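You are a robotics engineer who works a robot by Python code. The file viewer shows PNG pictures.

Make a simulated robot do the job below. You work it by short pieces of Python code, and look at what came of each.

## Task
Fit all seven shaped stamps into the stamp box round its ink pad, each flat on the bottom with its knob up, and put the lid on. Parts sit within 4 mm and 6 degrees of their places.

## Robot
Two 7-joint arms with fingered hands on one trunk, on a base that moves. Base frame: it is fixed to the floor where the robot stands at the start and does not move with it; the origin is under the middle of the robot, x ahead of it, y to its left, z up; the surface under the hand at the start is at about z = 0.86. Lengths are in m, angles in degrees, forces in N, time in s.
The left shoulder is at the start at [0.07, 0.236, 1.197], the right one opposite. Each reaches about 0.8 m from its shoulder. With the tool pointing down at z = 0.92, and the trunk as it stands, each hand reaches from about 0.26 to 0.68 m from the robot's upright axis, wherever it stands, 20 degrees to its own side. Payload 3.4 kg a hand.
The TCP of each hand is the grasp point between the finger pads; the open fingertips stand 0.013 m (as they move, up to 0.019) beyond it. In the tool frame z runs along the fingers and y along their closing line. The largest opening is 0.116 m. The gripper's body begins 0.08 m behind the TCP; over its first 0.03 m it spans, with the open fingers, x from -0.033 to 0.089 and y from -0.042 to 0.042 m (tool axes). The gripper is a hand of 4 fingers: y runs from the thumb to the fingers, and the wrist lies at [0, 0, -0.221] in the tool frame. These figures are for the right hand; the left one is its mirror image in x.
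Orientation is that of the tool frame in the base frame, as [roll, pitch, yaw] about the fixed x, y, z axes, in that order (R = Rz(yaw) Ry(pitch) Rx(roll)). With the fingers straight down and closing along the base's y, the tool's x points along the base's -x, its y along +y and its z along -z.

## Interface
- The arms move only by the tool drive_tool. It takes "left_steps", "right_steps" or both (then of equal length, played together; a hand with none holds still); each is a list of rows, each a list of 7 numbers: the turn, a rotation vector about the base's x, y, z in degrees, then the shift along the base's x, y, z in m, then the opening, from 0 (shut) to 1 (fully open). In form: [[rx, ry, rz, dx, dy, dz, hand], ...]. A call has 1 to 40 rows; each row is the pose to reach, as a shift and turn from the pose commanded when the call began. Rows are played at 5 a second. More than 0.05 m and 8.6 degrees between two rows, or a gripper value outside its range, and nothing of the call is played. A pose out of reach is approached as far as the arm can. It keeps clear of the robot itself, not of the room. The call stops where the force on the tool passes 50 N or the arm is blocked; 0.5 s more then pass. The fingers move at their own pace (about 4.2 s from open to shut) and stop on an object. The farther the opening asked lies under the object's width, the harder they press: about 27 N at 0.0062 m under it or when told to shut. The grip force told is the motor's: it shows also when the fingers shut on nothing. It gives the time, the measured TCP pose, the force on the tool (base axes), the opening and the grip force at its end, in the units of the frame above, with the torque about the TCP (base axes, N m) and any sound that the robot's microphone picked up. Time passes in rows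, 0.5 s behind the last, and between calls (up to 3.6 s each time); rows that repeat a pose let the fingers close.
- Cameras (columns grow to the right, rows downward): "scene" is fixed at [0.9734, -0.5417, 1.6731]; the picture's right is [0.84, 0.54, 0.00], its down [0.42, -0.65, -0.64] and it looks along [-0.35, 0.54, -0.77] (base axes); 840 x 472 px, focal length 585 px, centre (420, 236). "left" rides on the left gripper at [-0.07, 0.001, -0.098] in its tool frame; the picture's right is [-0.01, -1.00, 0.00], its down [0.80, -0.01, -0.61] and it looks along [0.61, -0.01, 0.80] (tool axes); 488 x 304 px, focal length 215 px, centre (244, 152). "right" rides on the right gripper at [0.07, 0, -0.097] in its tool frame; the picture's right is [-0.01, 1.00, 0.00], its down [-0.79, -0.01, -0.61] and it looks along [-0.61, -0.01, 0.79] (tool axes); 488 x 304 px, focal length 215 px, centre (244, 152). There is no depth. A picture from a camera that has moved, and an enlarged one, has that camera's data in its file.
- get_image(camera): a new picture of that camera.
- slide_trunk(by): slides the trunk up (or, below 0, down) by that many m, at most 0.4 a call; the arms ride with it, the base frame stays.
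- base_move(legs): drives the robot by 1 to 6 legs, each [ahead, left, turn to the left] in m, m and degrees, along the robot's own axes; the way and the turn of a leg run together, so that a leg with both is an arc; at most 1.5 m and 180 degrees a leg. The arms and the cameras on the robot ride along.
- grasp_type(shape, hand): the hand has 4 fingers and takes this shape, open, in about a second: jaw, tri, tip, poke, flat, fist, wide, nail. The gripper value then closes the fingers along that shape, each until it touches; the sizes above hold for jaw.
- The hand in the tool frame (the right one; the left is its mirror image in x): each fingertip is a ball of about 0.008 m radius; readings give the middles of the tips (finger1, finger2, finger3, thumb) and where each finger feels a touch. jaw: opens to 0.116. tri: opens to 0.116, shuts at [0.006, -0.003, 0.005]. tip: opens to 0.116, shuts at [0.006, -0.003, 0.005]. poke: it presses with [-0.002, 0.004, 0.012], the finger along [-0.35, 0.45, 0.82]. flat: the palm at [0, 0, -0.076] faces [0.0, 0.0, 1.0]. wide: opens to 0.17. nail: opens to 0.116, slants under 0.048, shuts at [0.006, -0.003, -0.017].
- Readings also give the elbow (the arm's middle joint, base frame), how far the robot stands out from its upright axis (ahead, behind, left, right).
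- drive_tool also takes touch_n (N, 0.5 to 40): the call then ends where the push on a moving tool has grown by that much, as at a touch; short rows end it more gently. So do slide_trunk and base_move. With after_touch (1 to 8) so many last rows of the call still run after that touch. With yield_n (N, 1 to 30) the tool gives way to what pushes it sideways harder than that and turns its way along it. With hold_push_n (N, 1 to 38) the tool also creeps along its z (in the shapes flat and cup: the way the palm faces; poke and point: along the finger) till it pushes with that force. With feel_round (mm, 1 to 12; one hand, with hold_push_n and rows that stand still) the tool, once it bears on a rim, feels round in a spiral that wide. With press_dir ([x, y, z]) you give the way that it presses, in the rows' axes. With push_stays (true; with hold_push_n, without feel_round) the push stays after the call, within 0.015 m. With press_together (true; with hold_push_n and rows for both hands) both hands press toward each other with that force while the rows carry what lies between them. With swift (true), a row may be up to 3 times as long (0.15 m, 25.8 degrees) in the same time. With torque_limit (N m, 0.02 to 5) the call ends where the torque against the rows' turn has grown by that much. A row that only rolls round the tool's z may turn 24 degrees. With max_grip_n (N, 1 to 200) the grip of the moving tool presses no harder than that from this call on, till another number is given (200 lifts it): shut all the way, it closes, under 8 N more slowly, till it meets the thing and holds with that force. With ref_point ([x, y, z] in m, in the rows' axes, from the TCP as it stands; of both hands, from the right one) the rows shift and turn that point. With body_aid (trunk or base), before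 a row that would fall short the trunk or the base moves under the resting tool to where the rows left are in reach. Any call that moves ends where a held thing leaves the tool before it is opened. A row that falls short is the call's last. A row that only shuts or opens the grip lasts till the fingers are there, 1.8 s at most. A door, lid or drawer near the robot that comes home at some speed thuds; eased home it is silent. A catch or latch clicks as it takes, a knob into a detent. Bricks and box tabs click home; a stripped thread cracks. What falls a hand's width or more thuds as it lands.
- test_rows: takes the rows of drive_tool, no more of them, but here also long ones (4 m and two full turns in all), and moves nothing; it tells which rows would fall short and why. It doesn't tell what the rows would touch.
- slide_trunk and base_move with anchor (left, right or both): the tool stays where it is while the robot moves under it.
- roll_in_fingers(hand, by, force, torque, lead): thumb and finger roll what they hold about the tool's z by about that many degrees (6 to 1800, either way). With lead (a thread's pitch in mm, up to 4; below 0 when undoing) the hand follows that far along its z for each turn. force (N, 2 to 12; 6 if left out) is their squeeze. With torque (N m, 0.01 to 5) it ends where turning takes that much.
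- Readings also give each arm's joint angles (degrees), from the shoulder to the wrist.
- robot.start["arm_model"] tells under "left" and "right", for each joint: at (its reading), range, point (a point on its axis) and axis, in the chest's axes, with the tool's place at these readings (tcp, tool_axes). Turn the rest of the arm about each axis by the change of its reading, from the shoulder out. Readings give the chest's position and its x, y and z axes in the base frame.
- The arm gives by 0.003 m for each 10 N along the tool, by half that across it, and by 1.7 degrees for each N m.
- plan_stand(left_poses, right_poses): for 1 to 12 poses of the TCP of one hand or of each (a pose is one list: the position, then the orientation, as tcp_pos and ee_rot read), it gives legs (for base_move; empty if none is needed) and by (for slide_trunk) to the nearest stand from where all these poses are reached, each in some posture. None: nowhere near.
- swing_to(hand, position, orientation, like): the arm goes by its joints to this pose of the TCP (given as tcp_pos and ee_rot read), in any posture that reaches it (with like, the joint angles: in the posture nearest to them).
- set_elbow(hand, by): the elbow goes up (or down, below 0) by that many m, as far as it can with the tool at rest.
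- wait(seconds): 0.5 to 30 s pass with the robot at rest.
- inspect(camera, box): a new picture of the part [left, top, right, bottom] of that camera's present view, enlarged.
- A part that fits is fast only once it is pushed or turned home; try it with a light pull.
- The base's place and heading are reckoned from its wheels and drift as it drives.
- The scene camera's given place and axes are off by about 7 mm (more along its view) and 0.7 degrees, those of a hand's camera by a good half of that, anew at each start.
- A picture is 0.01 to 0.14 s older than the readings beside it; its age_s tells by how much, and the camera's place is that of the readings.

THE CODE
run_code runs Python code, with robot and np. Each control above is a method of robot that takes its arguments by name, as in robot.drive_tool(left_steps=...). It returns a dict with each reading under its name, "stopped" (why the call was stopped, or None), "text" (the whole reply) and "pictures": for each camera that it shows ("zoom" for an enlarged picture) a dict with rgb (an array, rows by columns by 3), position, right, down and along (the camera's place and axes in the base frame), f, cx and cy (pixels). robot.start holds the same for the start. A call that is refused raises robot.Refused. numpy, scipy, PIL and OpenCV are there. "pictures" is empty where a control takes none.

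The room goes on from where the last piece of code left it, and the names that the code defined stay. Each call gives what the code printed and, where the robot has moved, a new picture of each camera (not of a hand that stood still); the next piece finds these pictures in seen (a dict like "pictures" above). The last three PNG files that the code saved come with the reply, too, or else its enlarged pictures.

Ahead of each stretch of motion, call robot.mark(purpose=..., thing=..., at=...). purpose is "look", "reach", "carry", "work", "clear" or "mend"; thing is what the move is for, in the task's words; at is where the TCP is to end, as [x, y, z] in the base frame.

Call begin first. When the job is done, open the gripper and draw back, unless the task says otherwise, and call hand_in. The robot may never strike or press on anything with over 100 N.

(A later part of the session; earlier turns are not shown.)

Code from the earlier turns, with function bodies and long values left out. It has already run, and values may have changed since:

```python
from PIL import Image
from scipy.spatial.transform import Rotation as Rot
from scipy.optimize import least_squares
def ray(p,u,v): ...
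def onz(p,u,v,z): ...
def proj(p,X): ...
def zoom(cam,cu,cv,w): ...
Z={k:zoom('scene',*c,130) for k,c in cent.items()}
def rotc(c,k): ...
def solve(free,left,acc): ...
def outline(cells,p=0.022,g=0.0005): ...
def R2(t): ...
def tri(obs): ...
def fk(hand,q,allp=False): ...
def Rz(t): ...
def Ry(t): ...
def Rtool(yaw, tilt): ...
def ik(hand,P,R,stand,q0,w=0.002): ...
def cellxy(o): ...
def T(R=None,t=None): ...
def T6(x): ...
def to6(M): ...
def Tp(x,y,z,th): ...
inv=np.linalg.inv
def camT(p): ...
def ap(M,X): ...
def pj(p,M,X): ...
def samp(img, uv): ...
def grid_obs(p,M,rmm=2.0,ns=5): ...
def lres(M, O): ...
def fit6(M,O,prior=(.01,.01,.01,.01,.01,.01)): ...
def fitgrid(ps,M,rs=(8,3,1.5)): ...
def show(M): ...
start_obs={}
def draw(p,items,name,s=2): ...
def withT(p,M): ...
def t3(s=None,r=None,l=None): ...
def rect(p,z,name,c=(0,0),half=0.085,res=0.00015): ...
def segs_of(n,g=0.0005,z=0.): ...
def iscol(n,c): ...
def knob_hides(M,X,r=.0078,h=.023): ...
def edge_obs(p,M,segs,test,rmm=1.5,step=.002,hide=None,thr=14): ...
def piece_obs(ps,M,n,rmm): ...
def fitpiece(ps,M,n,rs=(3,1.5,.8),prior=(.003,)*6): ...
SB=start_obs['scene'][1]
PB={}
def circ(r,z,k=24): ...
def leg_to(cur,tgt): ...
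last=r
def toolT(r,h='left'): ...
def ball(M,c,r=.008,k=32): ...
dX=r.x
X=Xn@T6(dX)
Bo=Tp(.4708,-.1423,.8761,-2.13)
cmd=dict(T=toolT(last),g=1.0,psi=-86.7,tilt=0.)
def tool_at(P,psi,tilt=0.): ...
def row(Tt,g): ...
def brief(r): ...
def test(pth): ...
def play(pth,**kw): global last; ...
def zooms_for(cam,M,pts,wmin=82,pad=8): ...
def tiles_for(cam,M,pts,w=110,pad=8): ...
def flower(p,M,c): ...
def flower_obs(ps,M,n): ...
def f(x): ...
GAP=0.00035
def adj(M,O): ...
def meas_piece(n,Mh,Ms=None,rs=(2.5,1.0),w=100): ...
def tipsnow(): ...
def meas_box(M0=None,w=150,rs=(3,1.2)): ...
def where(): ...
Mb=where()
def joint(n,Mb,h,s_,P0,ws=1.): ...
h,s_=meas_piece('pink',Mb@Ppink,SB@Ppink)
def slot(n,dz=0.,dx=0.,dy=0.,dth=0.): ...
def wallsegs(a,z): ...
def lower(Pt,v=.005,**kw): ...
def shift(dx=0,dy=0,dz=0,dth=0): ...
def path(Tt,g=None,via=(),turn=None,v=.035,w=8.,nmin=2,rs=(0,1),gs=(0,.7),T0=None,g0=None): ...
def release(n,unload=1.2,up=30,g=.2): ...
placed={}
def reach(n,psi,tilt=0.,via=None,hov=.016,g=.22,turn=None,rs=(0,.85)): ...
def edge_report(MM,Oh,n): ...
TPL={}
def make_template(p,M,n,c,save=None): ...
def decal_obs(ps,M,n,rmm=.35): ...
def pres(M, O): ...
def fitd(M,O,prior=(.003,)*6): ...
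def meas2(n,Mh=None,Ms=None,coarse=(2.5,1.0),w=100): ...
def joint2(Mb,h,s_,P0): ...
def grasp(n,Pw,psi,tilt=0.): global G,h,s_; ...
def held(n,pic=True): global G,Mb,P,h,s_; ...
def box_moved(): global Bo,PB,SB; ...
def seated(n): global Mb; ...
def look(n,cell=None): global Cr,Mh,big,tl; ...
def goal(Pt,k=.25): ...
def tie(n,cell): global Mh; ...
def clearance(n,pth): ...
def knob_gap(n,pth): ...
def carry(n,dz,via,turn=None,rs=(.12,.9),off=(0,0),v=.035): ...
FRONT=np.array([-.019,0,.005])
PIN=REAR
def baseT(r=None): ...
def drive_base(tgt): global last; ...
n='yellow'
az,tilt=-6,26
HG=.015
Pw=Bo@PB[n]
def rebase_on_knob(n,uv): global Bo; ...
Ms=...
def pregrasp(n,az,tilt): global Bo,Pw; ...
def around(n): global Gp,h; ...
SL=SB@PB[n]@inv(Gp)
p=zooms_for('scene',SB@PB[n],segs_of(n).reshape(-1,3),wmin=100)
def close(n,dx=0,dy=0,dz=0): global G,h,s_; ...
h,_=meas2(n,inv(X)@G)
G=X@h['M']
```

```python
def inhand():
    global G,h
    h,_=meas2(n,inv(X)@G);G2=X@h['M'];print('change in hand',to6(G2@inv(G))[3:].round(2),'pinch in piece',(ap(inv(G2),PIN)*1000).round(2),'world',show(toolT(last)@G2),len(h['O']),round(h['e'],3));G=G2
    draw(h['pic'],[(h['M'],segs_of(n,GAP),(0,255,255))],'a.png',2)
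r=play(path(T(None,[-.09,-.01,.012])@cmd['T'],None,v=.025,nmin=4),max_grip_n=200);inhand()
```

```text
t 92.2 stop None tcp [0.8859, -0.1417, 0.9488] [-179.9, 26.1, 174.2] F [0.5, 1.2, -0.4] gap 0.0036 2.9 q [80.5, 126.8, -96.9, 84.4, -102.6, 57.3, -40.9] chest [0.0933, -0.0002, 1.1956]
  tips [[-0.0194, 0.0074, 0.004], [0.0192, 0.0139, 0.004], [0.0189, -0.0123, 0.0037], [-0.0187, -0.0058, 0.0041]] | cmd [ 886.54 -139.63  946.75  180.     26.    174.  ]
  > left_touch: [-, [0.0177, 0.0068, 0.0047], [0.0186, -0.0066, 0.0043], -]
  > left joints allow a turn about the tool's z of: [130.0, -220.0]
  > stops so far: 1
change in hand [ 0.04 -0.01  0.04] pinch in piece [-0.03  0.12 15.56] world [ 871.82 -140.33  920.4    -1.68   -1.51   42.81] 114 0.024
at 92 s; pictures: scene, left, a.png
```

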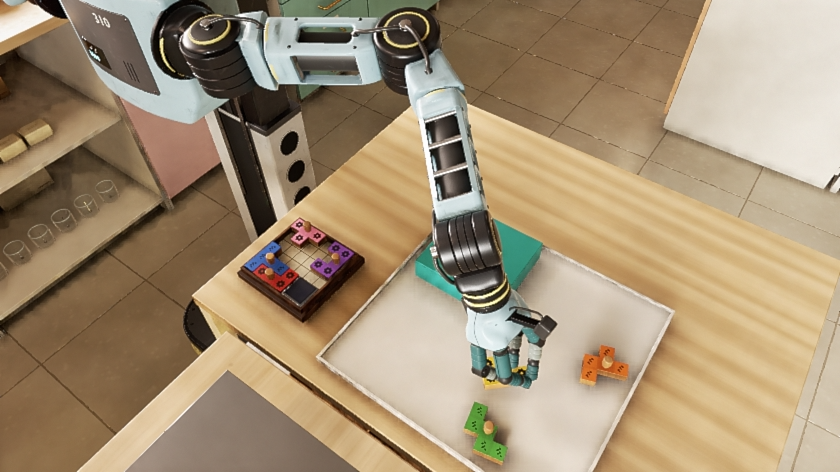

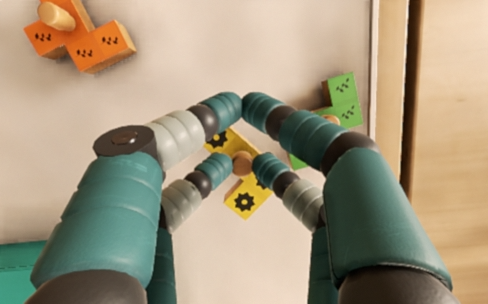

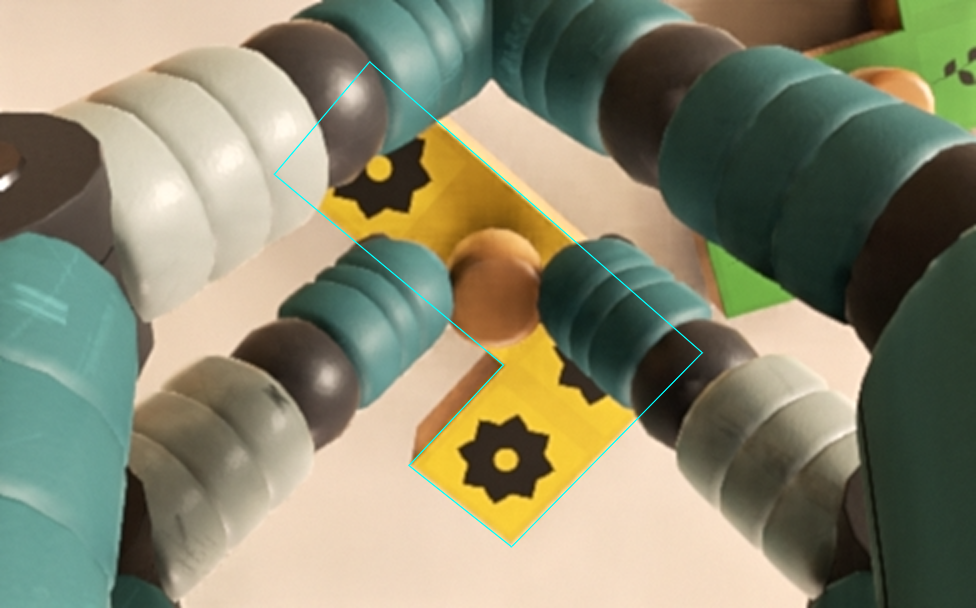

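```python
stQ=(0.096,0.25,-90.5)
def bring(n,stQ,dz=.046):
    Th=baseT()@inv(Tp(stQ[0],stQ[1],0,stQ[2]))@Bo@slot(n,dz)@inv(G);p0=ap(cmd['T'],PIN);p1=ap(Th,PIN)
    up=max(.01,.955-p0[2])
    pth=path(Th,0,via=[p0+[-.005,0,up],p0+[-.03,-.01,up+.01],p1+[.05,.03,.005]],v=.038,rs=(.08,.95));print(np.array([ap(q[0],PIN) for q in pth[::2]]).round(3).tolist())
    t=robot.test_rows(left_steps=[row(*q) for q in pth])['text']
    if not t.startswith('every row'): print(t);return
    robot.mark(purpose='carry',thing=n+' stamp',at=(Bo@slot(n)@inv(G))[:3,3].tolist())
    r=play(pth)
    if r['stopped']:return
    r=drive_base(stQ);inhand();return r
r=bring(n,stQ)
```

```text
[[0.867, -0.14, 0.942], [0.826, -0.166, 0.954], [0.769, -0.207, 0.958], [0.712, -0.248, 0.959], [0.656, -0.29, 0.959], [0.599, -0.331, 0.958], [0.542, -0.373, 0.956], [0.509, -0.396, 0.954], [0.502, -0.4, 0.954]]
t 96.3 stop None tcp [0.5097, -0.414, 0.9668] [-179.9, 24.0, 129.6] F [0.5, 0.0, 0.3] gap 0.0108 12.4 q [74.7, 95.2, -80.9, 129.4, -116.4, 78.3, -12.0] chest [0.0921, -0.0017, 1.1981]
  tips [[-0.019, 0.0051, 0.0015], [0.0185, 0.0112, 0.0035], [0.0195, -0.0109, 0.0029], [-0.0189, -0.0053, 0.0007]] | cmd [ 511.56 -412.14  965.85 -179.87   23.85  129.4 ]
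  > left_touch: [-, [0.0196, 0.0056, 0.0032], [0.0192, -0.0068, 0.004], -]
  > left joints allow a turn about the tool's z of: [160.0, -180.0]
  > stops so far: 1
t 99.5 stop None tcp [0.5127, -0.1657, 0.9668] [-179.9, 23.9, 129.6] F [-1.0, 0.3, 0.5] gap 0.01 3.3 q [74.7, 95.3, -80.9, 129.4, -116.4, 78.3, -12.0] chest [0.0961, 0.2463, 1.1992]
  tips [[-0.019, 0.0051, 0.0015], [0.019, 0.012, 0.0045], [0.0191, -0.0126, 0.0033], [-0.0178, -0.0069, 0.002]] | cmd [ 513.14 -165.67  966.77 -179.94   23.91  129.48]
  > left_touch: [-, [0.0187, 0.0069, 0.0041], [0.0191, -0.0072, 0.0033], -]
  > stops so far: 1
[0.0996, 0.2504, -90.8]
change in hand [ 1.58 -7.1   3.1 ] pinch in piece [ 0.28  0.13 15.59] world [ 503.78 -155.55  939.05   -5.35   -4.76   -5.05] 73 0.052
at 102 s; pictures: scene, right, left, a.png
```

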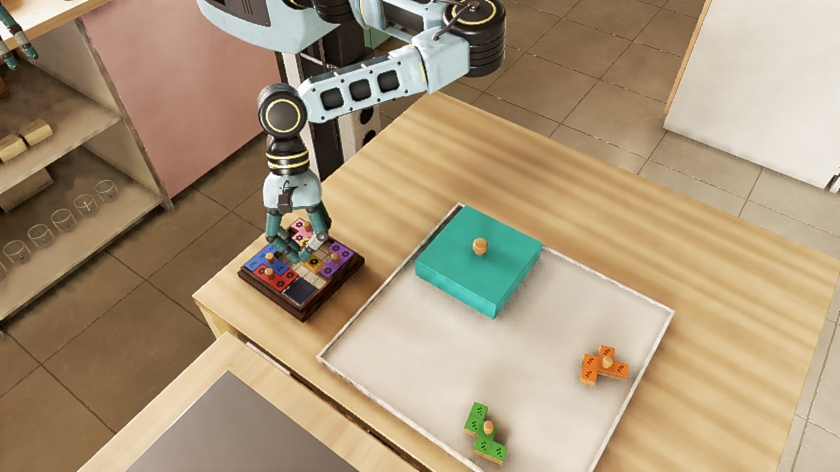

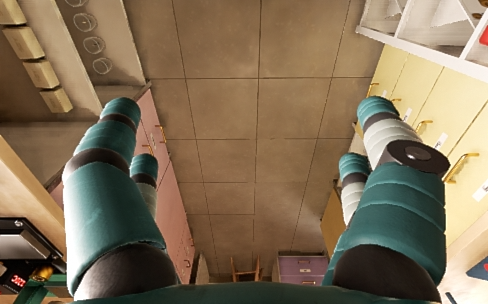

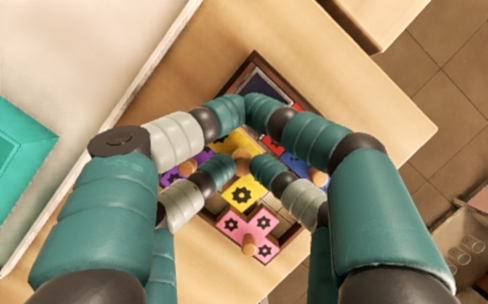

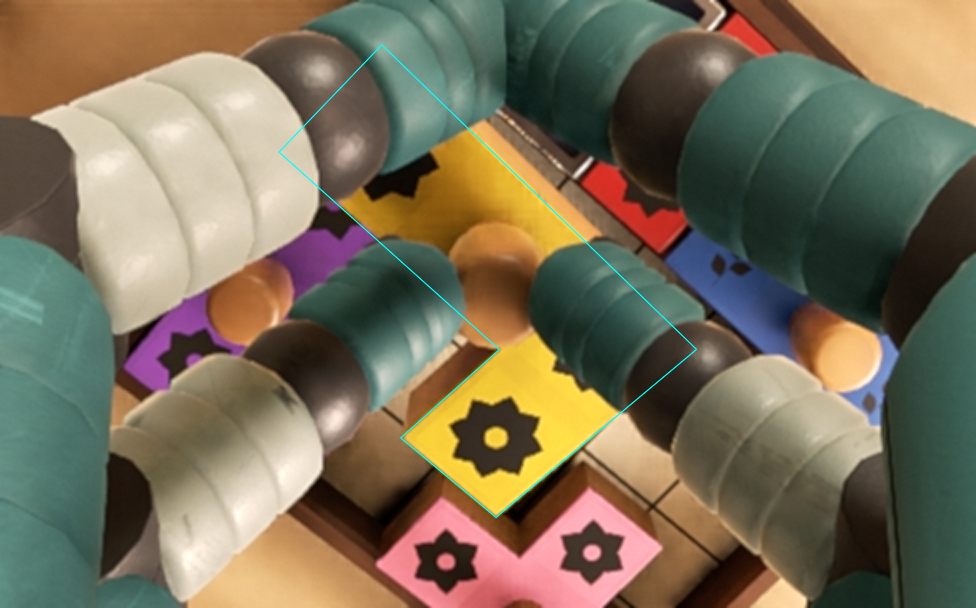

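```python
q=robot.get_image(camera='left');print(q['text'][:900])
# pattern of the pink stamp, as a landmark
Ms=SB@placed['pink'];pp=zooms_for('scene',Ms,segs_of('pink').reshape(-1,3),wmin=100)
make_template(Z['pink'],start_obs['scene'][1]@Tp(.17349,-.02735,.00587,-12.8),'pink',(1,0),'b.png')
for k in placed: placed[k]=Tp(*placed[k][:2,3],.01605,show(placed[k])[5])
def meas_box(M0=None,coarse=(),w=120):
    p0=robot.get_image(camera='left')['pictures']['left'];C=camT(p0)@T6(dX)
    M=inv(C)@Bo if M0 is None else M0;pts=wallsegs(.066,.01).reshape(-1,3)
    big=zooms_for('left',M,pts);tl=tiles_for('left',M,pts,w=w,pad=0)
    def tobox(k,O): O=O.copy();O[:,:3]=ap(placed[k],O[:,:3]);O[:,3:6]=O[:,3:6]@placed[k][:3,:3].T;return O
    for r_ in tuple(coarse)+(2.5,1.2):
        O=np.vstack([tobox(k,adj(M@placed[k],piece_obs([big],M@placed[k],k,r_))) for k in placed]);M=fit6(M,O,(.02,.02,.5,8,8,.5))
    for rm in (.6,.3):
        O=np.vstack([tobox(k,decal_obs(tl,M@placed[k],k,rm)) for k in placed]);Og=np.vstack([grid_obs(p,M,1.0) for p in tl])
        r=least_squares(lambda x:np.r_[pres(M@T6(x),O)-x[6],pres(M@T6(x),Og),x[:6]*np.array([.02,.02,.05,1,1,.02])],np.zeros(7),loss='cauchy',f_scale=.1);M=M@T6(r.x)
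    e=r.fun[:-6];return M,np.vstack([O,Og])[abs(e)<.15],e[abs(e)<.15].std(),C
def relocate(k,uv):
    global Bo,Mb
    p=robot.get_image(camera='left')['pictures']['left'];q=withT(p,camT(p)@T6(dX));kk=onz(q,*uv,Bo[2,3]+.016+.018)
    d=kk[:2]-(Bo@placed[k])[:2,3];print('drift',d*1000);Bo=T(None,[*d,0])@Bo
    Mb,Ob,e,C=meas_box(coarse=(4,));B=cmd['T']@X@Mb;print(len(Ob),e,show(B),show(C@Mb),show(Bo));Bo=Tp(*B[:3,3],show(B)[5])
relocate('blue',(319,178));inhand();held(n)
```

```text
taken
drift [ 2.1948 -5.8075]
393 0.03854842195559821 [ 471.36 -143.8   876.2    -0.12   -0.11   -1.85] [ 471.88 -143.6   876.25   -0.12   -0.15   -1.95] [ 473.84 -144.12  876.03   -0.      0.     -2.06]
change in hand [-0. -0. -0.] pinch in piece [ 0.28  0.13 15.59] world [ 503.78 -155.55  939.05   -5.35   -4.76   -5.05] 0 0.0
grid 394 0.038 tool: vision [ 513.31 -165.82  966.67 -179.92   23.77  129.5 ] cam reading [ 513.57 -165.55  966.84 -179.97   23.93  129.37] reading [ 512.7 -165.7  966.8 -179.9   23.9  129.6] cmd [ 513.14 -165.67  966.77 -179.94   23.91  129.48]
obs 0 0 0.0 hand only [ 33.37 -10.73  62.75  -5.25  -4.68  -3.31] 
in tool [  23.59   -0.37   19.9  -168.14  -11.93  133.53] in box [ 33.37 -10.73  62.75  -5.25  -4.68  -3.31] 
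off slot (box axes) mm [ 0.37  0.27 46.75] deg [-5.38 -4.52 -3.52] by cmd [ 0.25  0.37 46.82]
at 121 s; pictures: a.png, b.png
```

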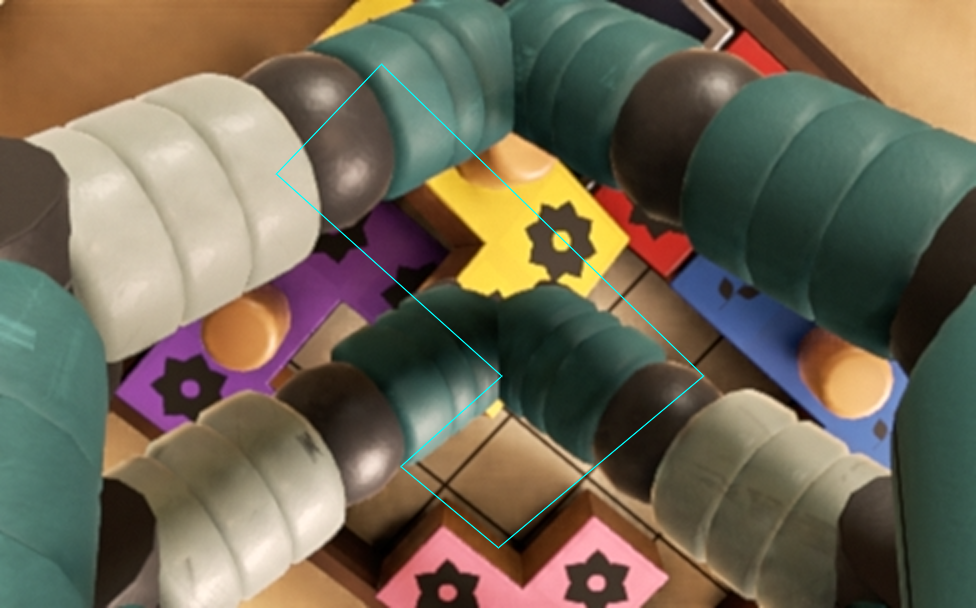

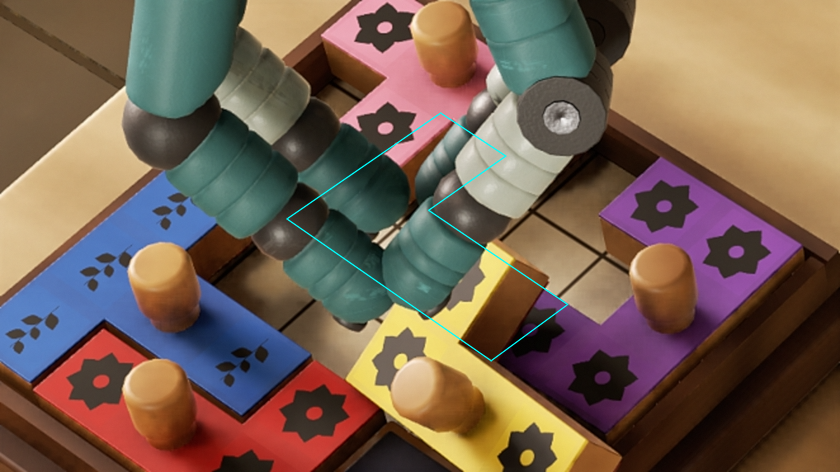

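```python
p=zoom('scene',305,270,150);Image.fromarray(p['rgb']).resize((1680,944),Image.LANCZOS).save('a.png');Sy=p
p2=zoom('scene',318,278,80);Image.fromarray(p2['rgb']).resize((1680,944),Image.LANCZOS).save('b.png')
p3=zoom('left',244,140,220);Image.fromarray(p3['rgb']).resize((976,608),Image.LANCZOS).save('c.png')
```

```text
at 126 s; pictures: a.png, b.png, c.png
```

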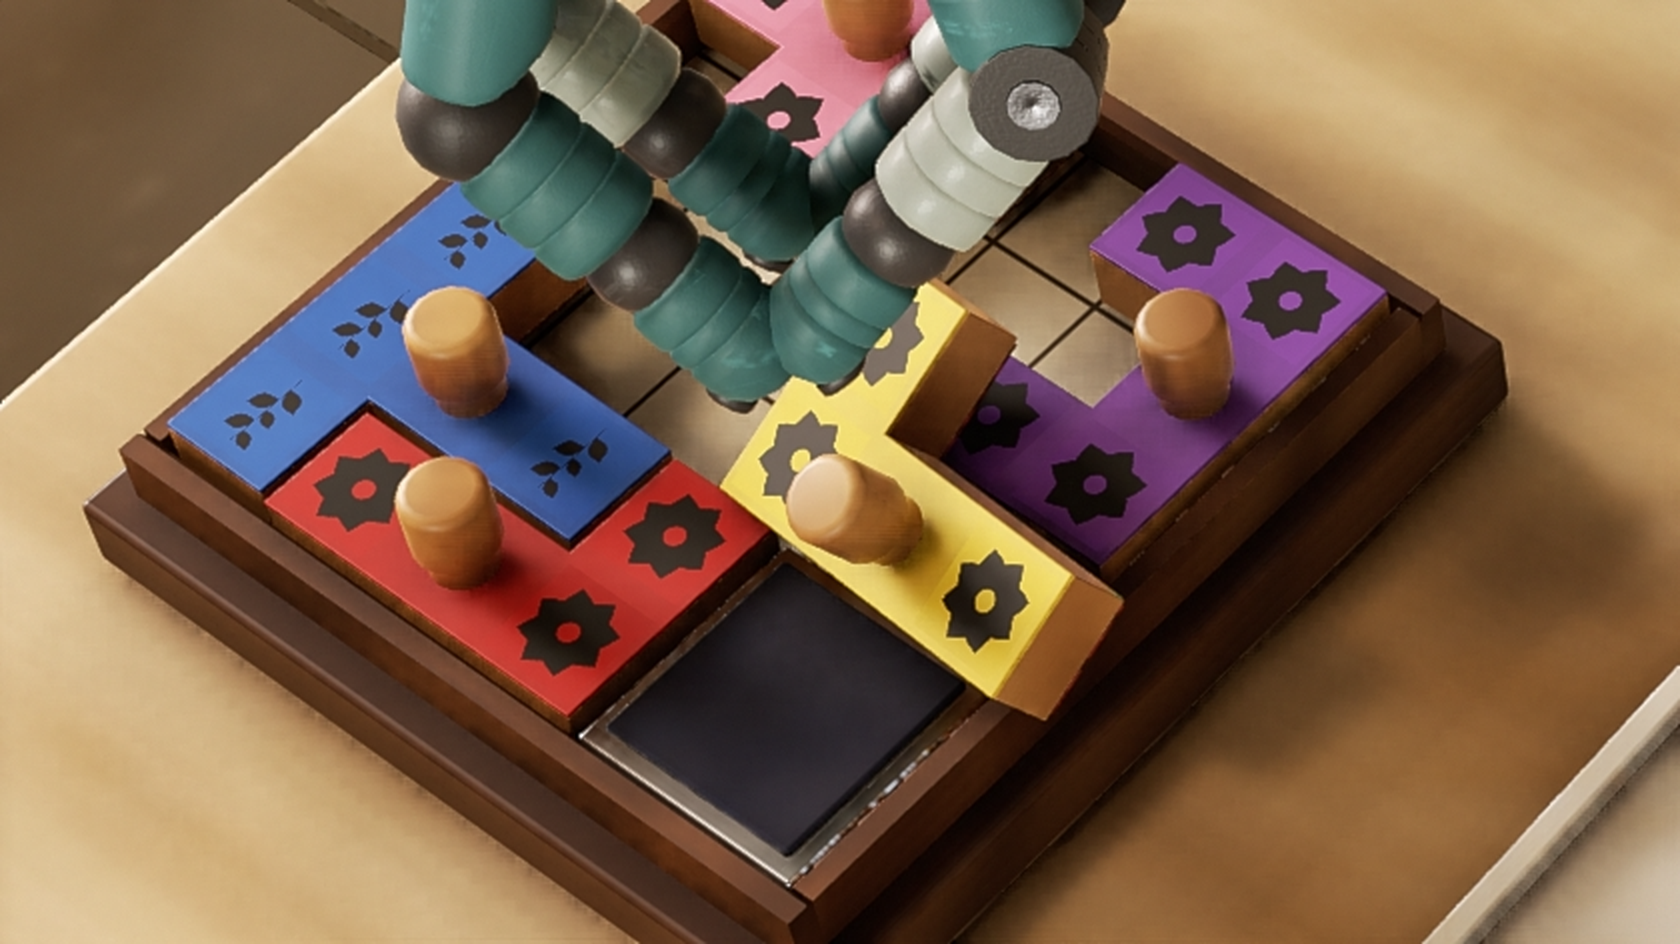

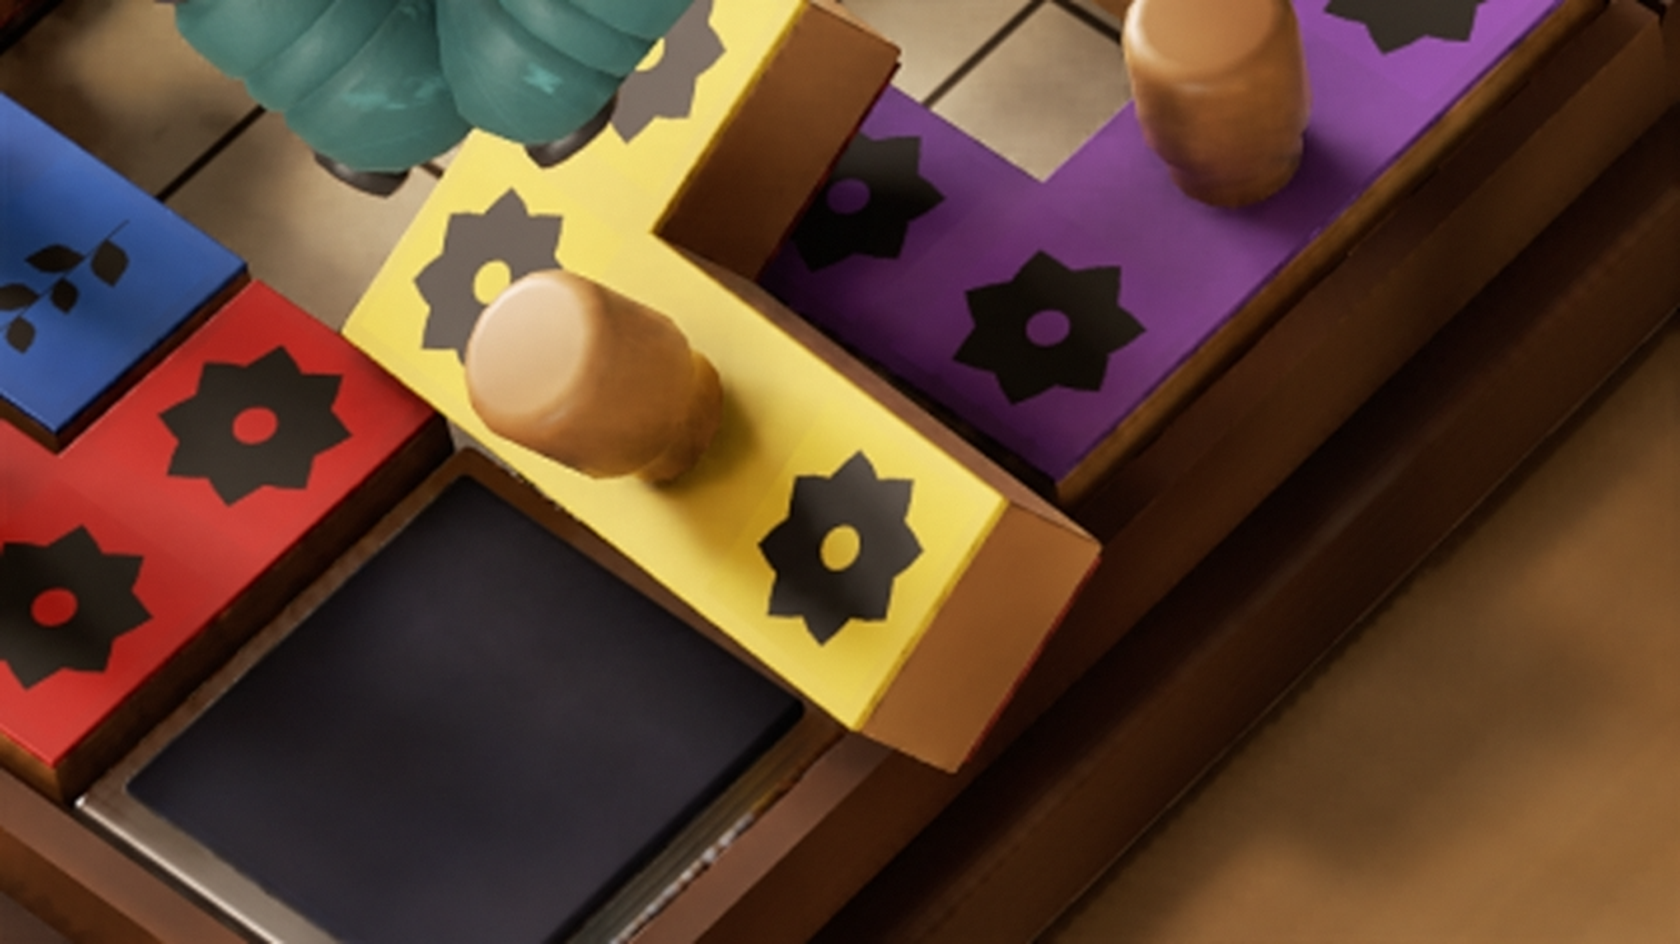

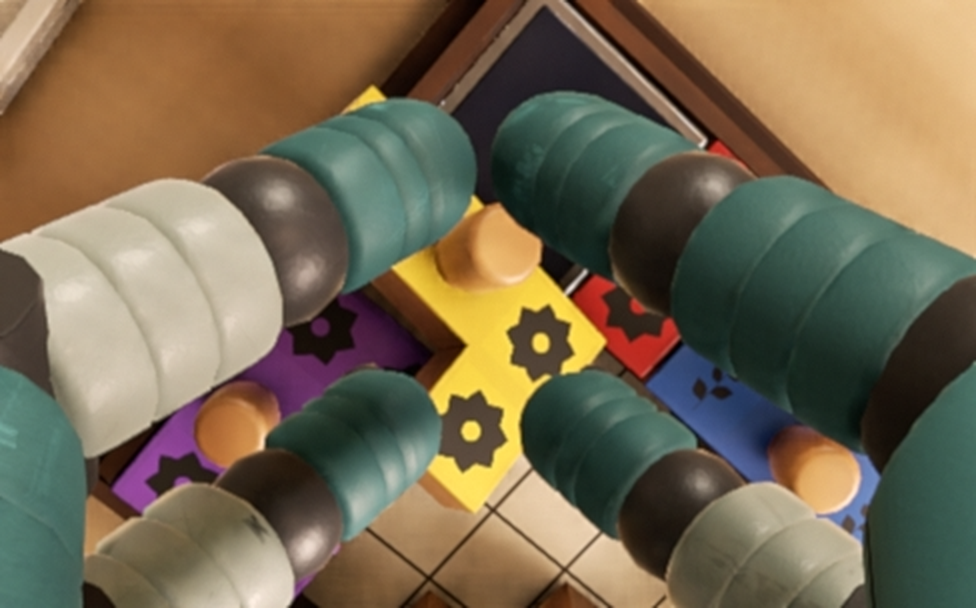

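```python
obj=np.array([[.022,0,0],[-.022,0,0],[-.03265,-.01065,0],[.03265,-.01065,0],[.03265,.01065,0],[-.01135,.01065,0],[-.01135,.03265,0]])
uv=np.array([[840,547],[492,281],[343,330],[857,728],[1005,499],[654,232],[805,2]])/2
r=least_squares(lambda x:(pj(p2,SB@slot(n)@T6(x),obj)-uv).ravel(),[8,0,8,20,-15,0]);Py=slot(n)@T6(r.x);print(r.x,abs(r.fun).max())
for rm in (1.2,.6,.3):
    hh=dict(O=decal_obs([p3],Mb@Py,n,rm));ss_=dict(O=decal_obs([p2],SB@Py,n,rm));Py,e=joint2(Mb,hh,ss_,Py);print(len(hh['O']),len(ss_['O']),e,show(Py))
print('axis',Py[:3,2],'tilt',np.degrees(np.arccos(Py[2,2])),'grip point',ap(Py,[0,0,.014]))
print((ap(Py,segs_of(n,GAP,-.016)[:,0])*1000).round(1))
for k in placed:
    Ms=SB@placed[k]
    for rm in (1,.5,.3): O=decal_obs([Sy],Ms,k,rm);Ms,e=fitd(Ms,O,(.003,.003,100,100,100,.003))
    print(k,len(O),e.std().round(3),show(inv(SB)@Ms),show(placed[k]))
```

```text
[ 4.3913 -2.6494  0.5539 29.7336 -7.5488 -4.0644] 1.9090594641986627
13 64 0.3267855543288497 [ 38.26 -14.19  17.85  30.43  -6.74  -6.64]
12 65 0.10045638279100452 [ 39.   -14.53  19.3   30.76  -6.12  -7.11]
9 65 0.04709266729042175 [ 39.22 -14.71  19.63  30.57  -6.17  -7.06]
axis [-0.1543 -0.4934  0.856 ] tilt 31.12990993214682 grip point [ 0.0371 -0.0216  0.0316]
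[[  8.9 -12.   -3. ]
 [ 73.4 -20.    4.1]
 [ 74.4  -1.6  14.8]
 [ 31.    3.7  10.1]
 [ 32.2  22.7  21.2]
 [ 11.2  25.3  18.9]]
pink 47 0.042 [-33.61  55.68  16.05  -0.     0.   -89.94] [-33.65  55.62  16.05   0.     0.   -89.94]
red 181 0.028 [-10.4  -55.95  16.05   0.     0.   179.98] [ -10.32  -55.95   16.05    0.      0.   -179.98]
purple 220 0.037 [ 55.75  32.92  16.05   0.    -0.   179.93] [  55.73   32.82   16.05    0.      0.   -179.94]
blue 165 0.041 [-33.33 -32.89  16.05   0.    -0.    89.46] [-33.36 -32.89  16.05   0.     0.    89.47]
at 126 s; pictures: none, as the robot has not moved
```

```python
PIN=FRONT;HG=.0143
def aligned(Pw,psi,h):
    a=Pw[:3,2];R0=Rtool(psi,0);v=np.cross([0,0,1],a);R=Rot.from_rotvec(v/np.linalg.norm(v)*np.arccos(a[2])).as_matrix()@R0
    return T(R,ap(Pw,[0,0,h])-R@(PIN+[0,.0003,0]))
Pw=Bo@Py;Th=aligned(Pw,-105,HG+.027);p0=ap(cmd['T'],PIN);p1=ap(Th,PIN)
pth=path(Th,.22,via=[p1+Pw[:3,2]*.025],v=.02,gs=(0,.15));test(pth)
print([round(min(ap(q[0],[x,0,.005])[2] for x in(-.019,.019)),3) for q in pth])
robot.mark(purpose='mend',thing='yellow stamp',at=aligned(Pw,-105,HG)[:3,3].tolist())
r=play(pth,max_grip_n=15)
Mb=where();h,s_=meas2(n,Mb@Py,SB@Py,coarse=());Py,e=joint2(Mb,h,s_,Py);print(len(h['O']),len(s_['O']),e,show(Py))
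draw(h['pic'],[(Mb@Py,segs_of(n,GAP),(0,255,255)),(Mb@Py,circ(.007,.016),(0,255,0))],'a.png',2)
```

```text
every row is in reach
left fingertips at the last pose, as now bent (base frame): [[0.507, -0.183, 0.935], [0.516, -0.152, 0.955], [0.505, -0.149, 0.955], [0.497, -0.179, 0.933]]
[np.float64(0.955), np.float64(0.955), np.float64(0.956), np.float64(0.956), np.float64(0.956), np.float64(0.955), np.float64(0.951), np.float64(0.947), np.float64(0.942), np.float64(0.937), np.float64(0.934), np.float64(0.932), np.float64(0.931), np.float64(0.931)]
t 131.3 stop None tcp [0.5053, -0.1665, 0.9449] [177.5, -31.0, 75.8] F [0.6, -0.5, 0.7] gap 0.0256 0.0 q [81.0, 60.8, -88.6, 82.0, -91.8, 113.8, -82.6] chest [0.0957, 0.2461, 1.1996]
  tips [[-0.0187, 0.0203, 0.0042], [0.0193, 0.0212, 0.0046], [0.0194, -0.0207, 0.0054], [-0.02, -0.0208, 0.0054]] | cmd [ 505.93 -166.51  945.25  177.45  -31.04   75.71]
  > left joints allow a turn about the tool's z of: [90.0, -250.0]
  > stops so far: 1
grid 420 0.043 tool: vision [ 505.13 -166.35  945.06  177.65  -30.91   75.86] cam reading [ 504.55 -167.58  944.49  177.51  -30.96   75.76] reading [ 505.3 -166.5  944.9  177.5  -31.    75.8] cmd [ 505.93 -166.51  945.25  177.45  -31.04   75.71]
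7 29 0.10334187531438 [ 39.41 -15.03  20.06  31.65  -5.6   -6.47]
at 131 s; pictures: scene, left, a.png
```

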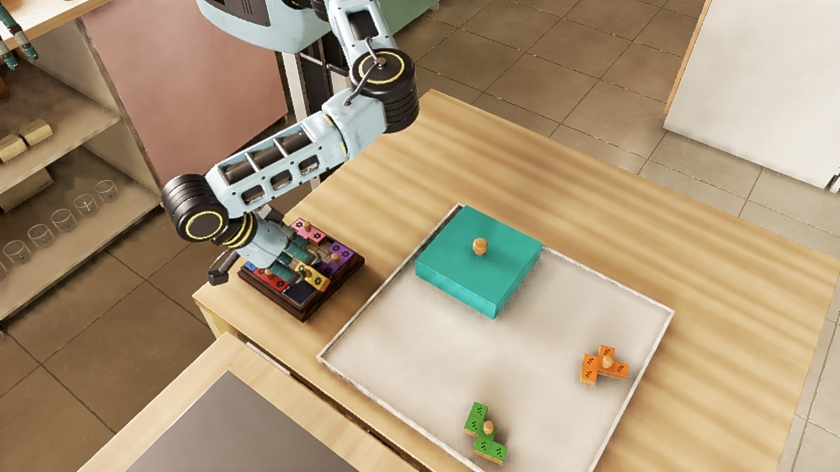

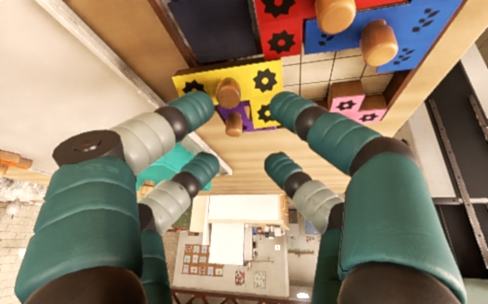

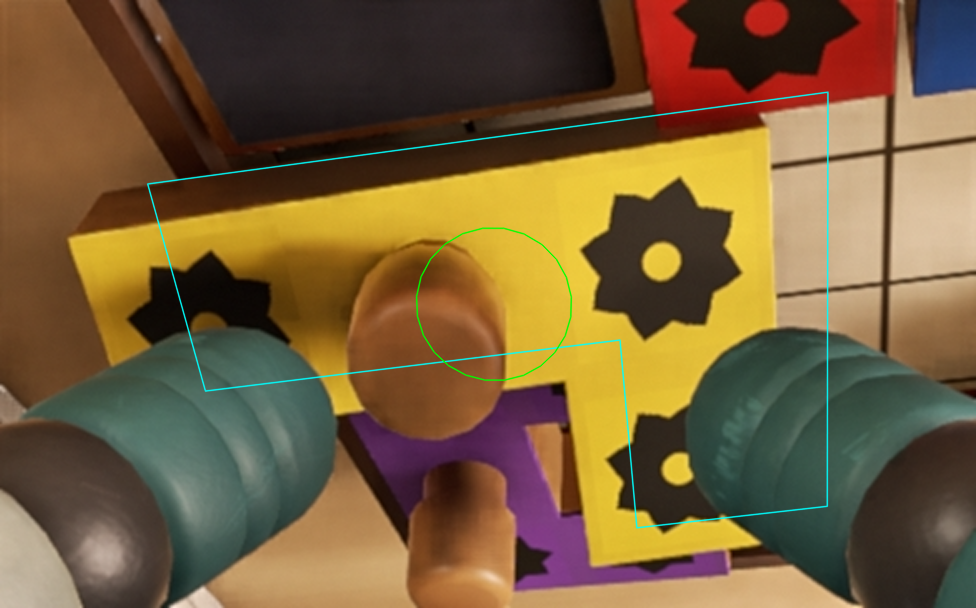

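```python
ob2=np.array([[-.022,0,0],[-.022,.022,0],[-.03265,-.01065,0],[.03265,-.01065,0],[-.01135,.01065,0],[-.01135,.03265,0]]);uv2=np.array([[661,261],[679,468],[768,127],[68,238],[565,382],[592,566]])/2
hp=h['pic']
r=least_squares(lambda x:np.r_[(pj(p2,SB@Py@T6(x),obj)-uv).ravel(),(pj(hp,Mb@Py@T6(x),ob2)-uv2).ravel()],np.zeros(6));Py=Py@T6(r.x);print(show(Py),abs(r.fun).max())
h,s_=meas2(n,Mb@Py,SB@Py,coarse=());Py,e=joint2(Mb,h,s_,Py);print(len(h['O']),len(s_['O']),e,show(Py))
print((ap(Py,segs_of(n,GAP,-.016)[:,0])*1000).round(1),ap(Py,[0,0,HG]))
draw(h['pic'],[(Mb@Py,segs_of(n,GAP),(0,255,255)),(Mb@Py,circ(.007,.016),(0,255,0))],'a.png',2)
pk=zooms_for('left',Mb@placed['purple'],np.array([[0,0,0],[0,0,.02]]),wmin=70)
draw(pk,[(Mb@placed['purple'],circ(.007,z),(0,255,0)) for z in (.007,.016)]+[(Mb@placed['purple'],circ(.0055,.018),(255,0,0))],'b.png',2)
```

```text
[ 44.5  -18.56  27.62  29.89  -7.18  -6.16] 2.0914435615457876
114 31 0.012579914437603005 [ 44.53 -18.81  27.88  29.7   -6.95  -5.99]
[[ 14.5 -17.    4.9]
 [ 78.9 -23.7  12.8]
 [ 79.6  -5.2  23.3]
 [ 36.2  -0.7  17.9]
 [ 36.8  18.5  28.8]
 [ 15.8  20.7  26.2]] [ 0.0423 -0.0257  0.0402]
at 131 s; pictures: a.png, b.png
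```

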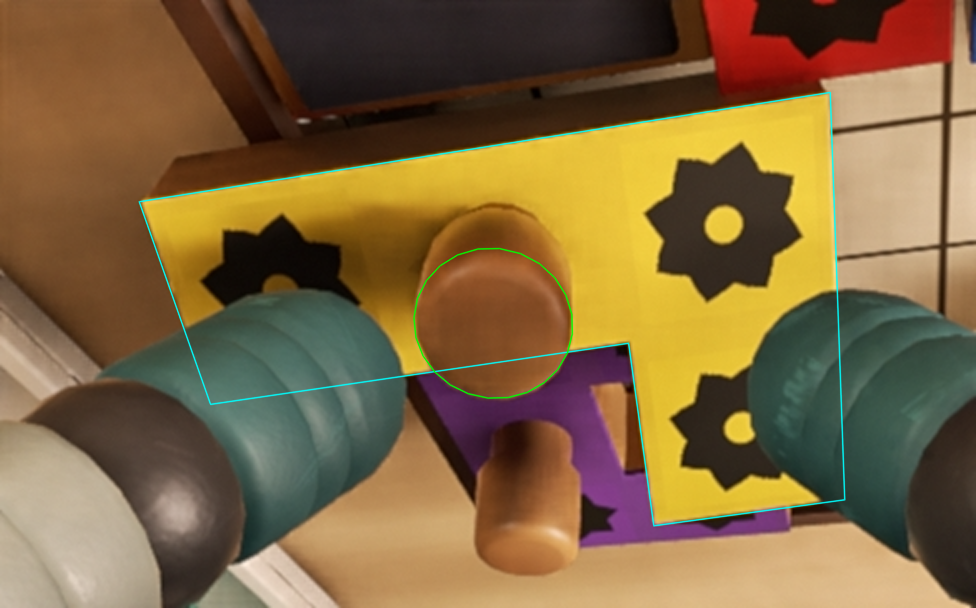

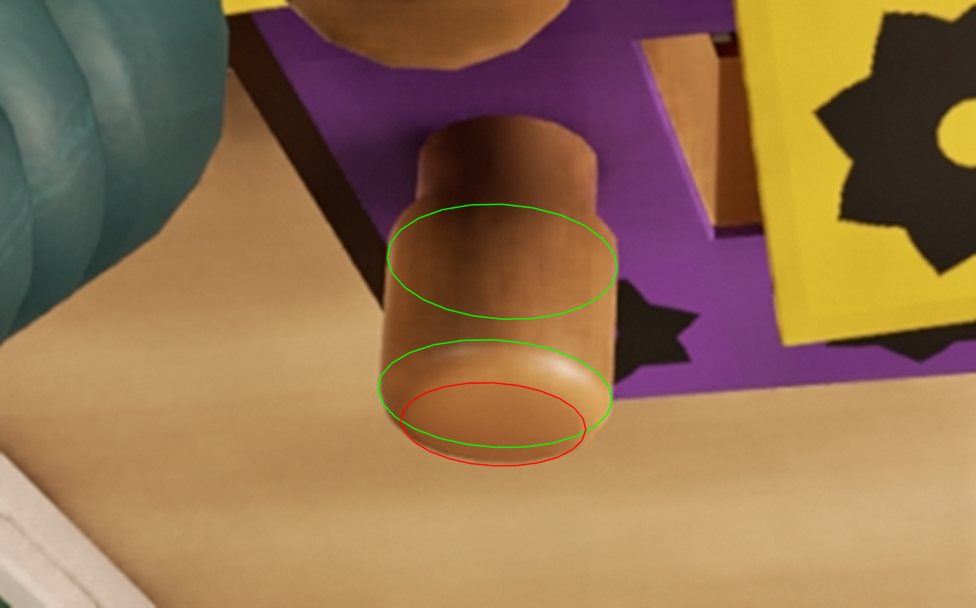

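```python
Pw=Bo@Py;Pw[:3,3]+=[.0004,0,0];Tt=aligned(Pw,-105,HG);p0=ap(cmd['T'],PIN);p1=ap(Tt,PIN);c=p1+Pw[:3,2]*((p0-p1)@Pw[:3,2])
pth=path(Tt,None,via=[c,c],v=.008,nmin=5,rs=(0,.5));test(pth)
r=play(pth);w=around(n);print(ap(inv(Gp),PIN)*1000,ap(Gp,[0,0,HG])*1000)
```

```text
every row is in reach
left fingertips at the last pose, as now bent (base frame): [[0.533, -0.177, 0.918], [0.542, -0.144, 0.936], [0.501, -0.133, 0.934], [0.493, -0.165, 0.915]]
t 132.7 stop None tcp [0.5164, -0.1582, 0.9299] [177.5, -30.3, 75.9] F [0.6, 0.3, -1.4] gap 0.0256 0.0 q [79.4, 63.3, -89.1, 83.6, -92.7, 111.1, -83.6] chest [0.0958, 0.2462, 1.1996]
  tips [[-0.0187, 0.0203, 0.0042], [0.0193, 0.0212, 0.0046], [0.0194, -0.0207, 0.0054], [-0.02, -0.0208, 0.0054]] | cmd [ 516.09 -157.25  930.3   177.17  -30.31   75.77]
  > left joints allow a turn about the tool's z of: [80.0, -250.0]
  > stops so far: 1
obs 66 0.026 pinch from knob foot (world axes) [ 0.62 -0.69 14.63] level [ 515.1  -164.1   903.62   29.83   -7.04   -7.83]
[ 0.7054 -0.6031 14.6283] [-18.513   -0.7881   5.333 ]
at 133 s; pictures: scene, left, a.png
```

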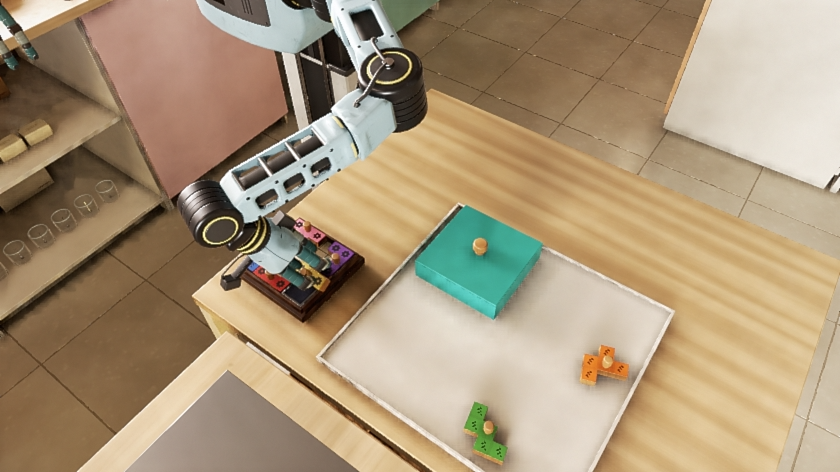

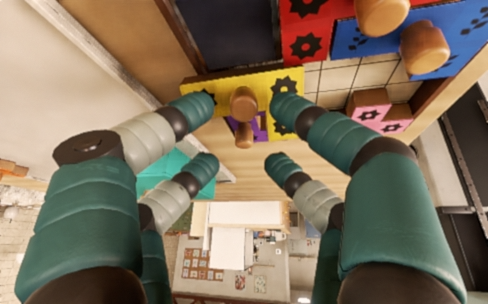

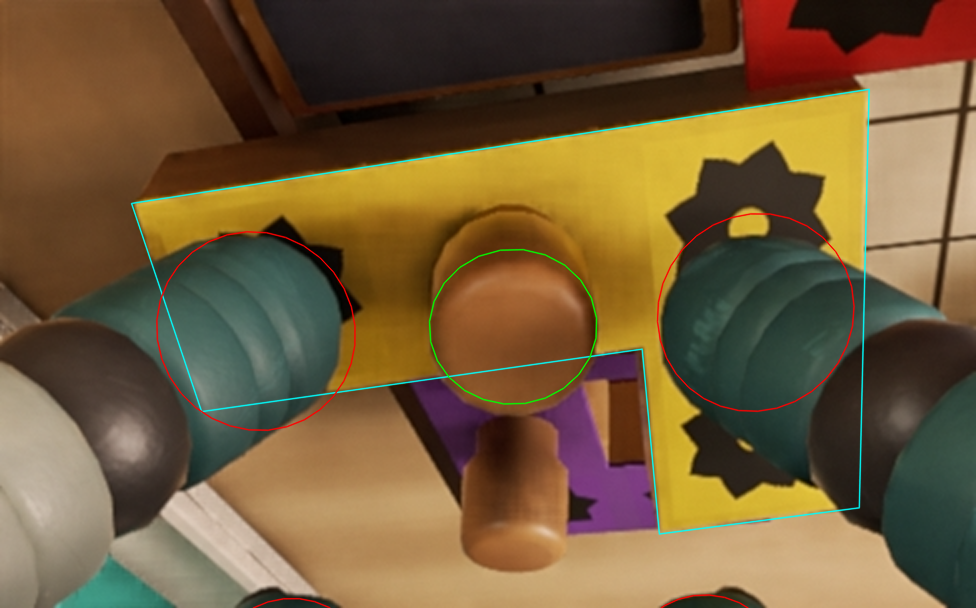

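```python
PB[n]=Py
d=cmd['T'][:3,:3]@np.array([0,-.8,.2]);close(n,*d)
```

```text
t 134.5 stop None tcp [0.5166, -0.1567, 0.9279] [177.6, -30.2, 75.9] F [-0.7, -0.5, 0.0] gap 0.0047 14.8 q [79.3, 63.5, -89.1, 83.9, -92.7, 111.1, -83.5] chest [0.0958, 0.2462, 1.1996]
  tips [[-0.0186, 0.0136, 0.0038], [0.0192, 0.0057, 0.0036], [0.0189, -0.0057, 0.0043], [-0.019, -0.0102, 0.0045]] | cmd [ 515.36 -156.94  930.09  177.17  -30.31   75.77]
  > left_touch: [[-0.0171, 0.0082, 0.0056], -, -, [-0.0188, -0.005, 0.0038]]
  > left joints allow a turn about the tool's z of: [80.0, -250.0]
  > stops so far: 1
obs 49 0.046 0 in tool [ -18.06    1.5    18.16 -179.75    0.32   79.76] pinch in piece [-1.57 -0.6  13.17] level [ 517.2  -163.57  903.19   29.78   -7.46   -6.56] moved [ 0.  0. -0. -0. -0.  0.]
at 135 s; pictures: scene, left, a.png
```

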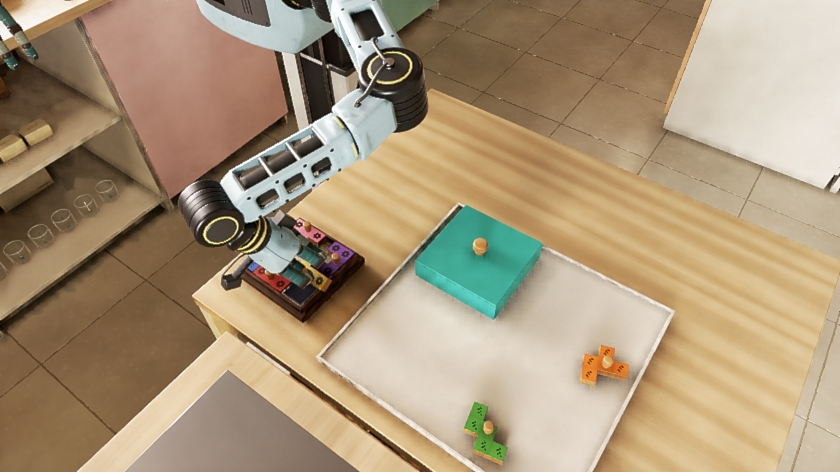

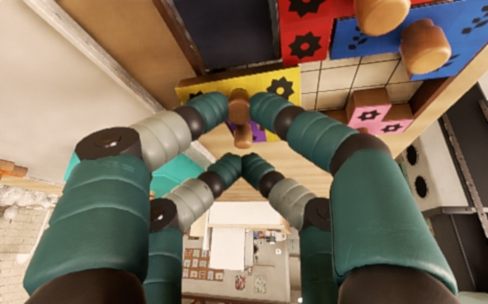

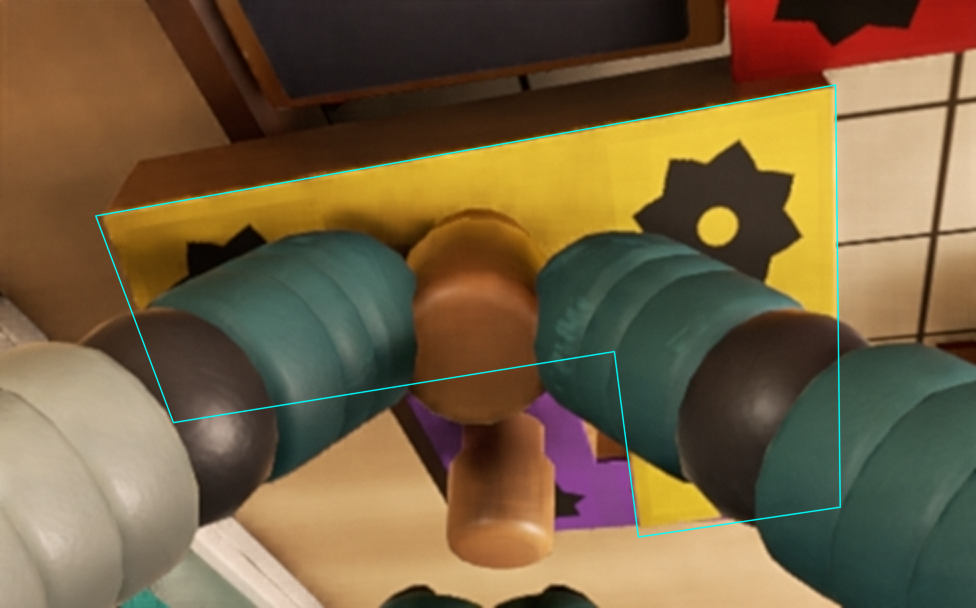

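```python
Tt=Bo@slot(n,.021)@inv(G);p0=ap(cmd['T'],PIN);p1=ap(Tt,PIN)
pth=path(Tt,0,via=[p0+[0,0,.018],p1+[0,0,.008]],v=.008,w=6,rs=(.2,.95));test(pth)
print([round(ap(inv(Bo)@q[0]@G,segs_of(n,GAP,-.016)[:,0])[:,2].min()*1000) for q in pth],[round(ap(inv(Bo)@q[0]@G,segs_of(n,GAP,-.016)[:,0])[3,2]*1000) for q in pth],knob_gap(n,pth))
robot.mark(purpose='mend',thing='yellow stamp',at=(Bo@slot(n)@inv(G))[:3,3].tolist())
r=play(pth);held(n)
```

```text
every row is in reach
left fingertips at the last pose, as now bent (base frame): [[0.516, -0.159, 0.927], [0.516, -0.12, 0.927], [0.506, -0.118, 0.927], [0.493, -0.154, 0.927]]
[7, 9, 13, 17, 20, 23, 24, 23, 22, 21, 21] [20, 23, 26, 27, 28, 28, 27, 24, 22, 21, 21] 17.157028345343015
t 137.1 stop None tcp [0.5059, -0.1386, 0.9304] [-179.4, 0.2, 77.8] F [0.0, 0.4, -0.1] gap 0.0048 15.0 q [76.3, 90.9, -84.6, 114.3, -92.8, 81.9, -78.1] chest [0.0957, 0.2468, 1.199]
  tips [[-0.0186, 0.0136, 0.0038], [0.0196, 0.0061, 0.0038], [0.0189, -0.0057, 0.0043], [-0.019, -0.0102, 0.0045]] | cmd [ 506.41 -137.81  931.27 -179.73    0.31   77.91]
  > left_touch: [[-0.0174, 0.0084, 0.0042], -, -, [-0.0179, -0.0052, 0.0039]]
  > left joints allow a turn about the tool's z of: [90.0, -250.0]
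  > stops so far: 1
grid 288 0.034 tool: vision [ 506.18 -138.22  931.22 -179.52    0.15   77.85] cam reading [ 506.13 -138.09  929.87 -179.45    0.2    77.68] reading [ 505.9 -138.6  930.4 -179.4    0.2   77.8] cmd [ 506.41 -137.81  931.27 -179.73    0.31   77.91]
obs 61 55 0.013 hand only [ 32.69 -11.09  36.46   0.77   1.26   0.25] 
in tool [-17.84   1.46  18.62 179.1   -1.34  79.3 ] in box [ 32.7  -11.13  36.43  -0.96   1.84   0.4 ] 
off slot (box axes) mm [-0.3  -0.13 20.43] deg [-0.96  1.83  0.42] by cmd [-0.01  0.22 20.53]
at 137 s; pictures: scene, left, a.png, b.png
```

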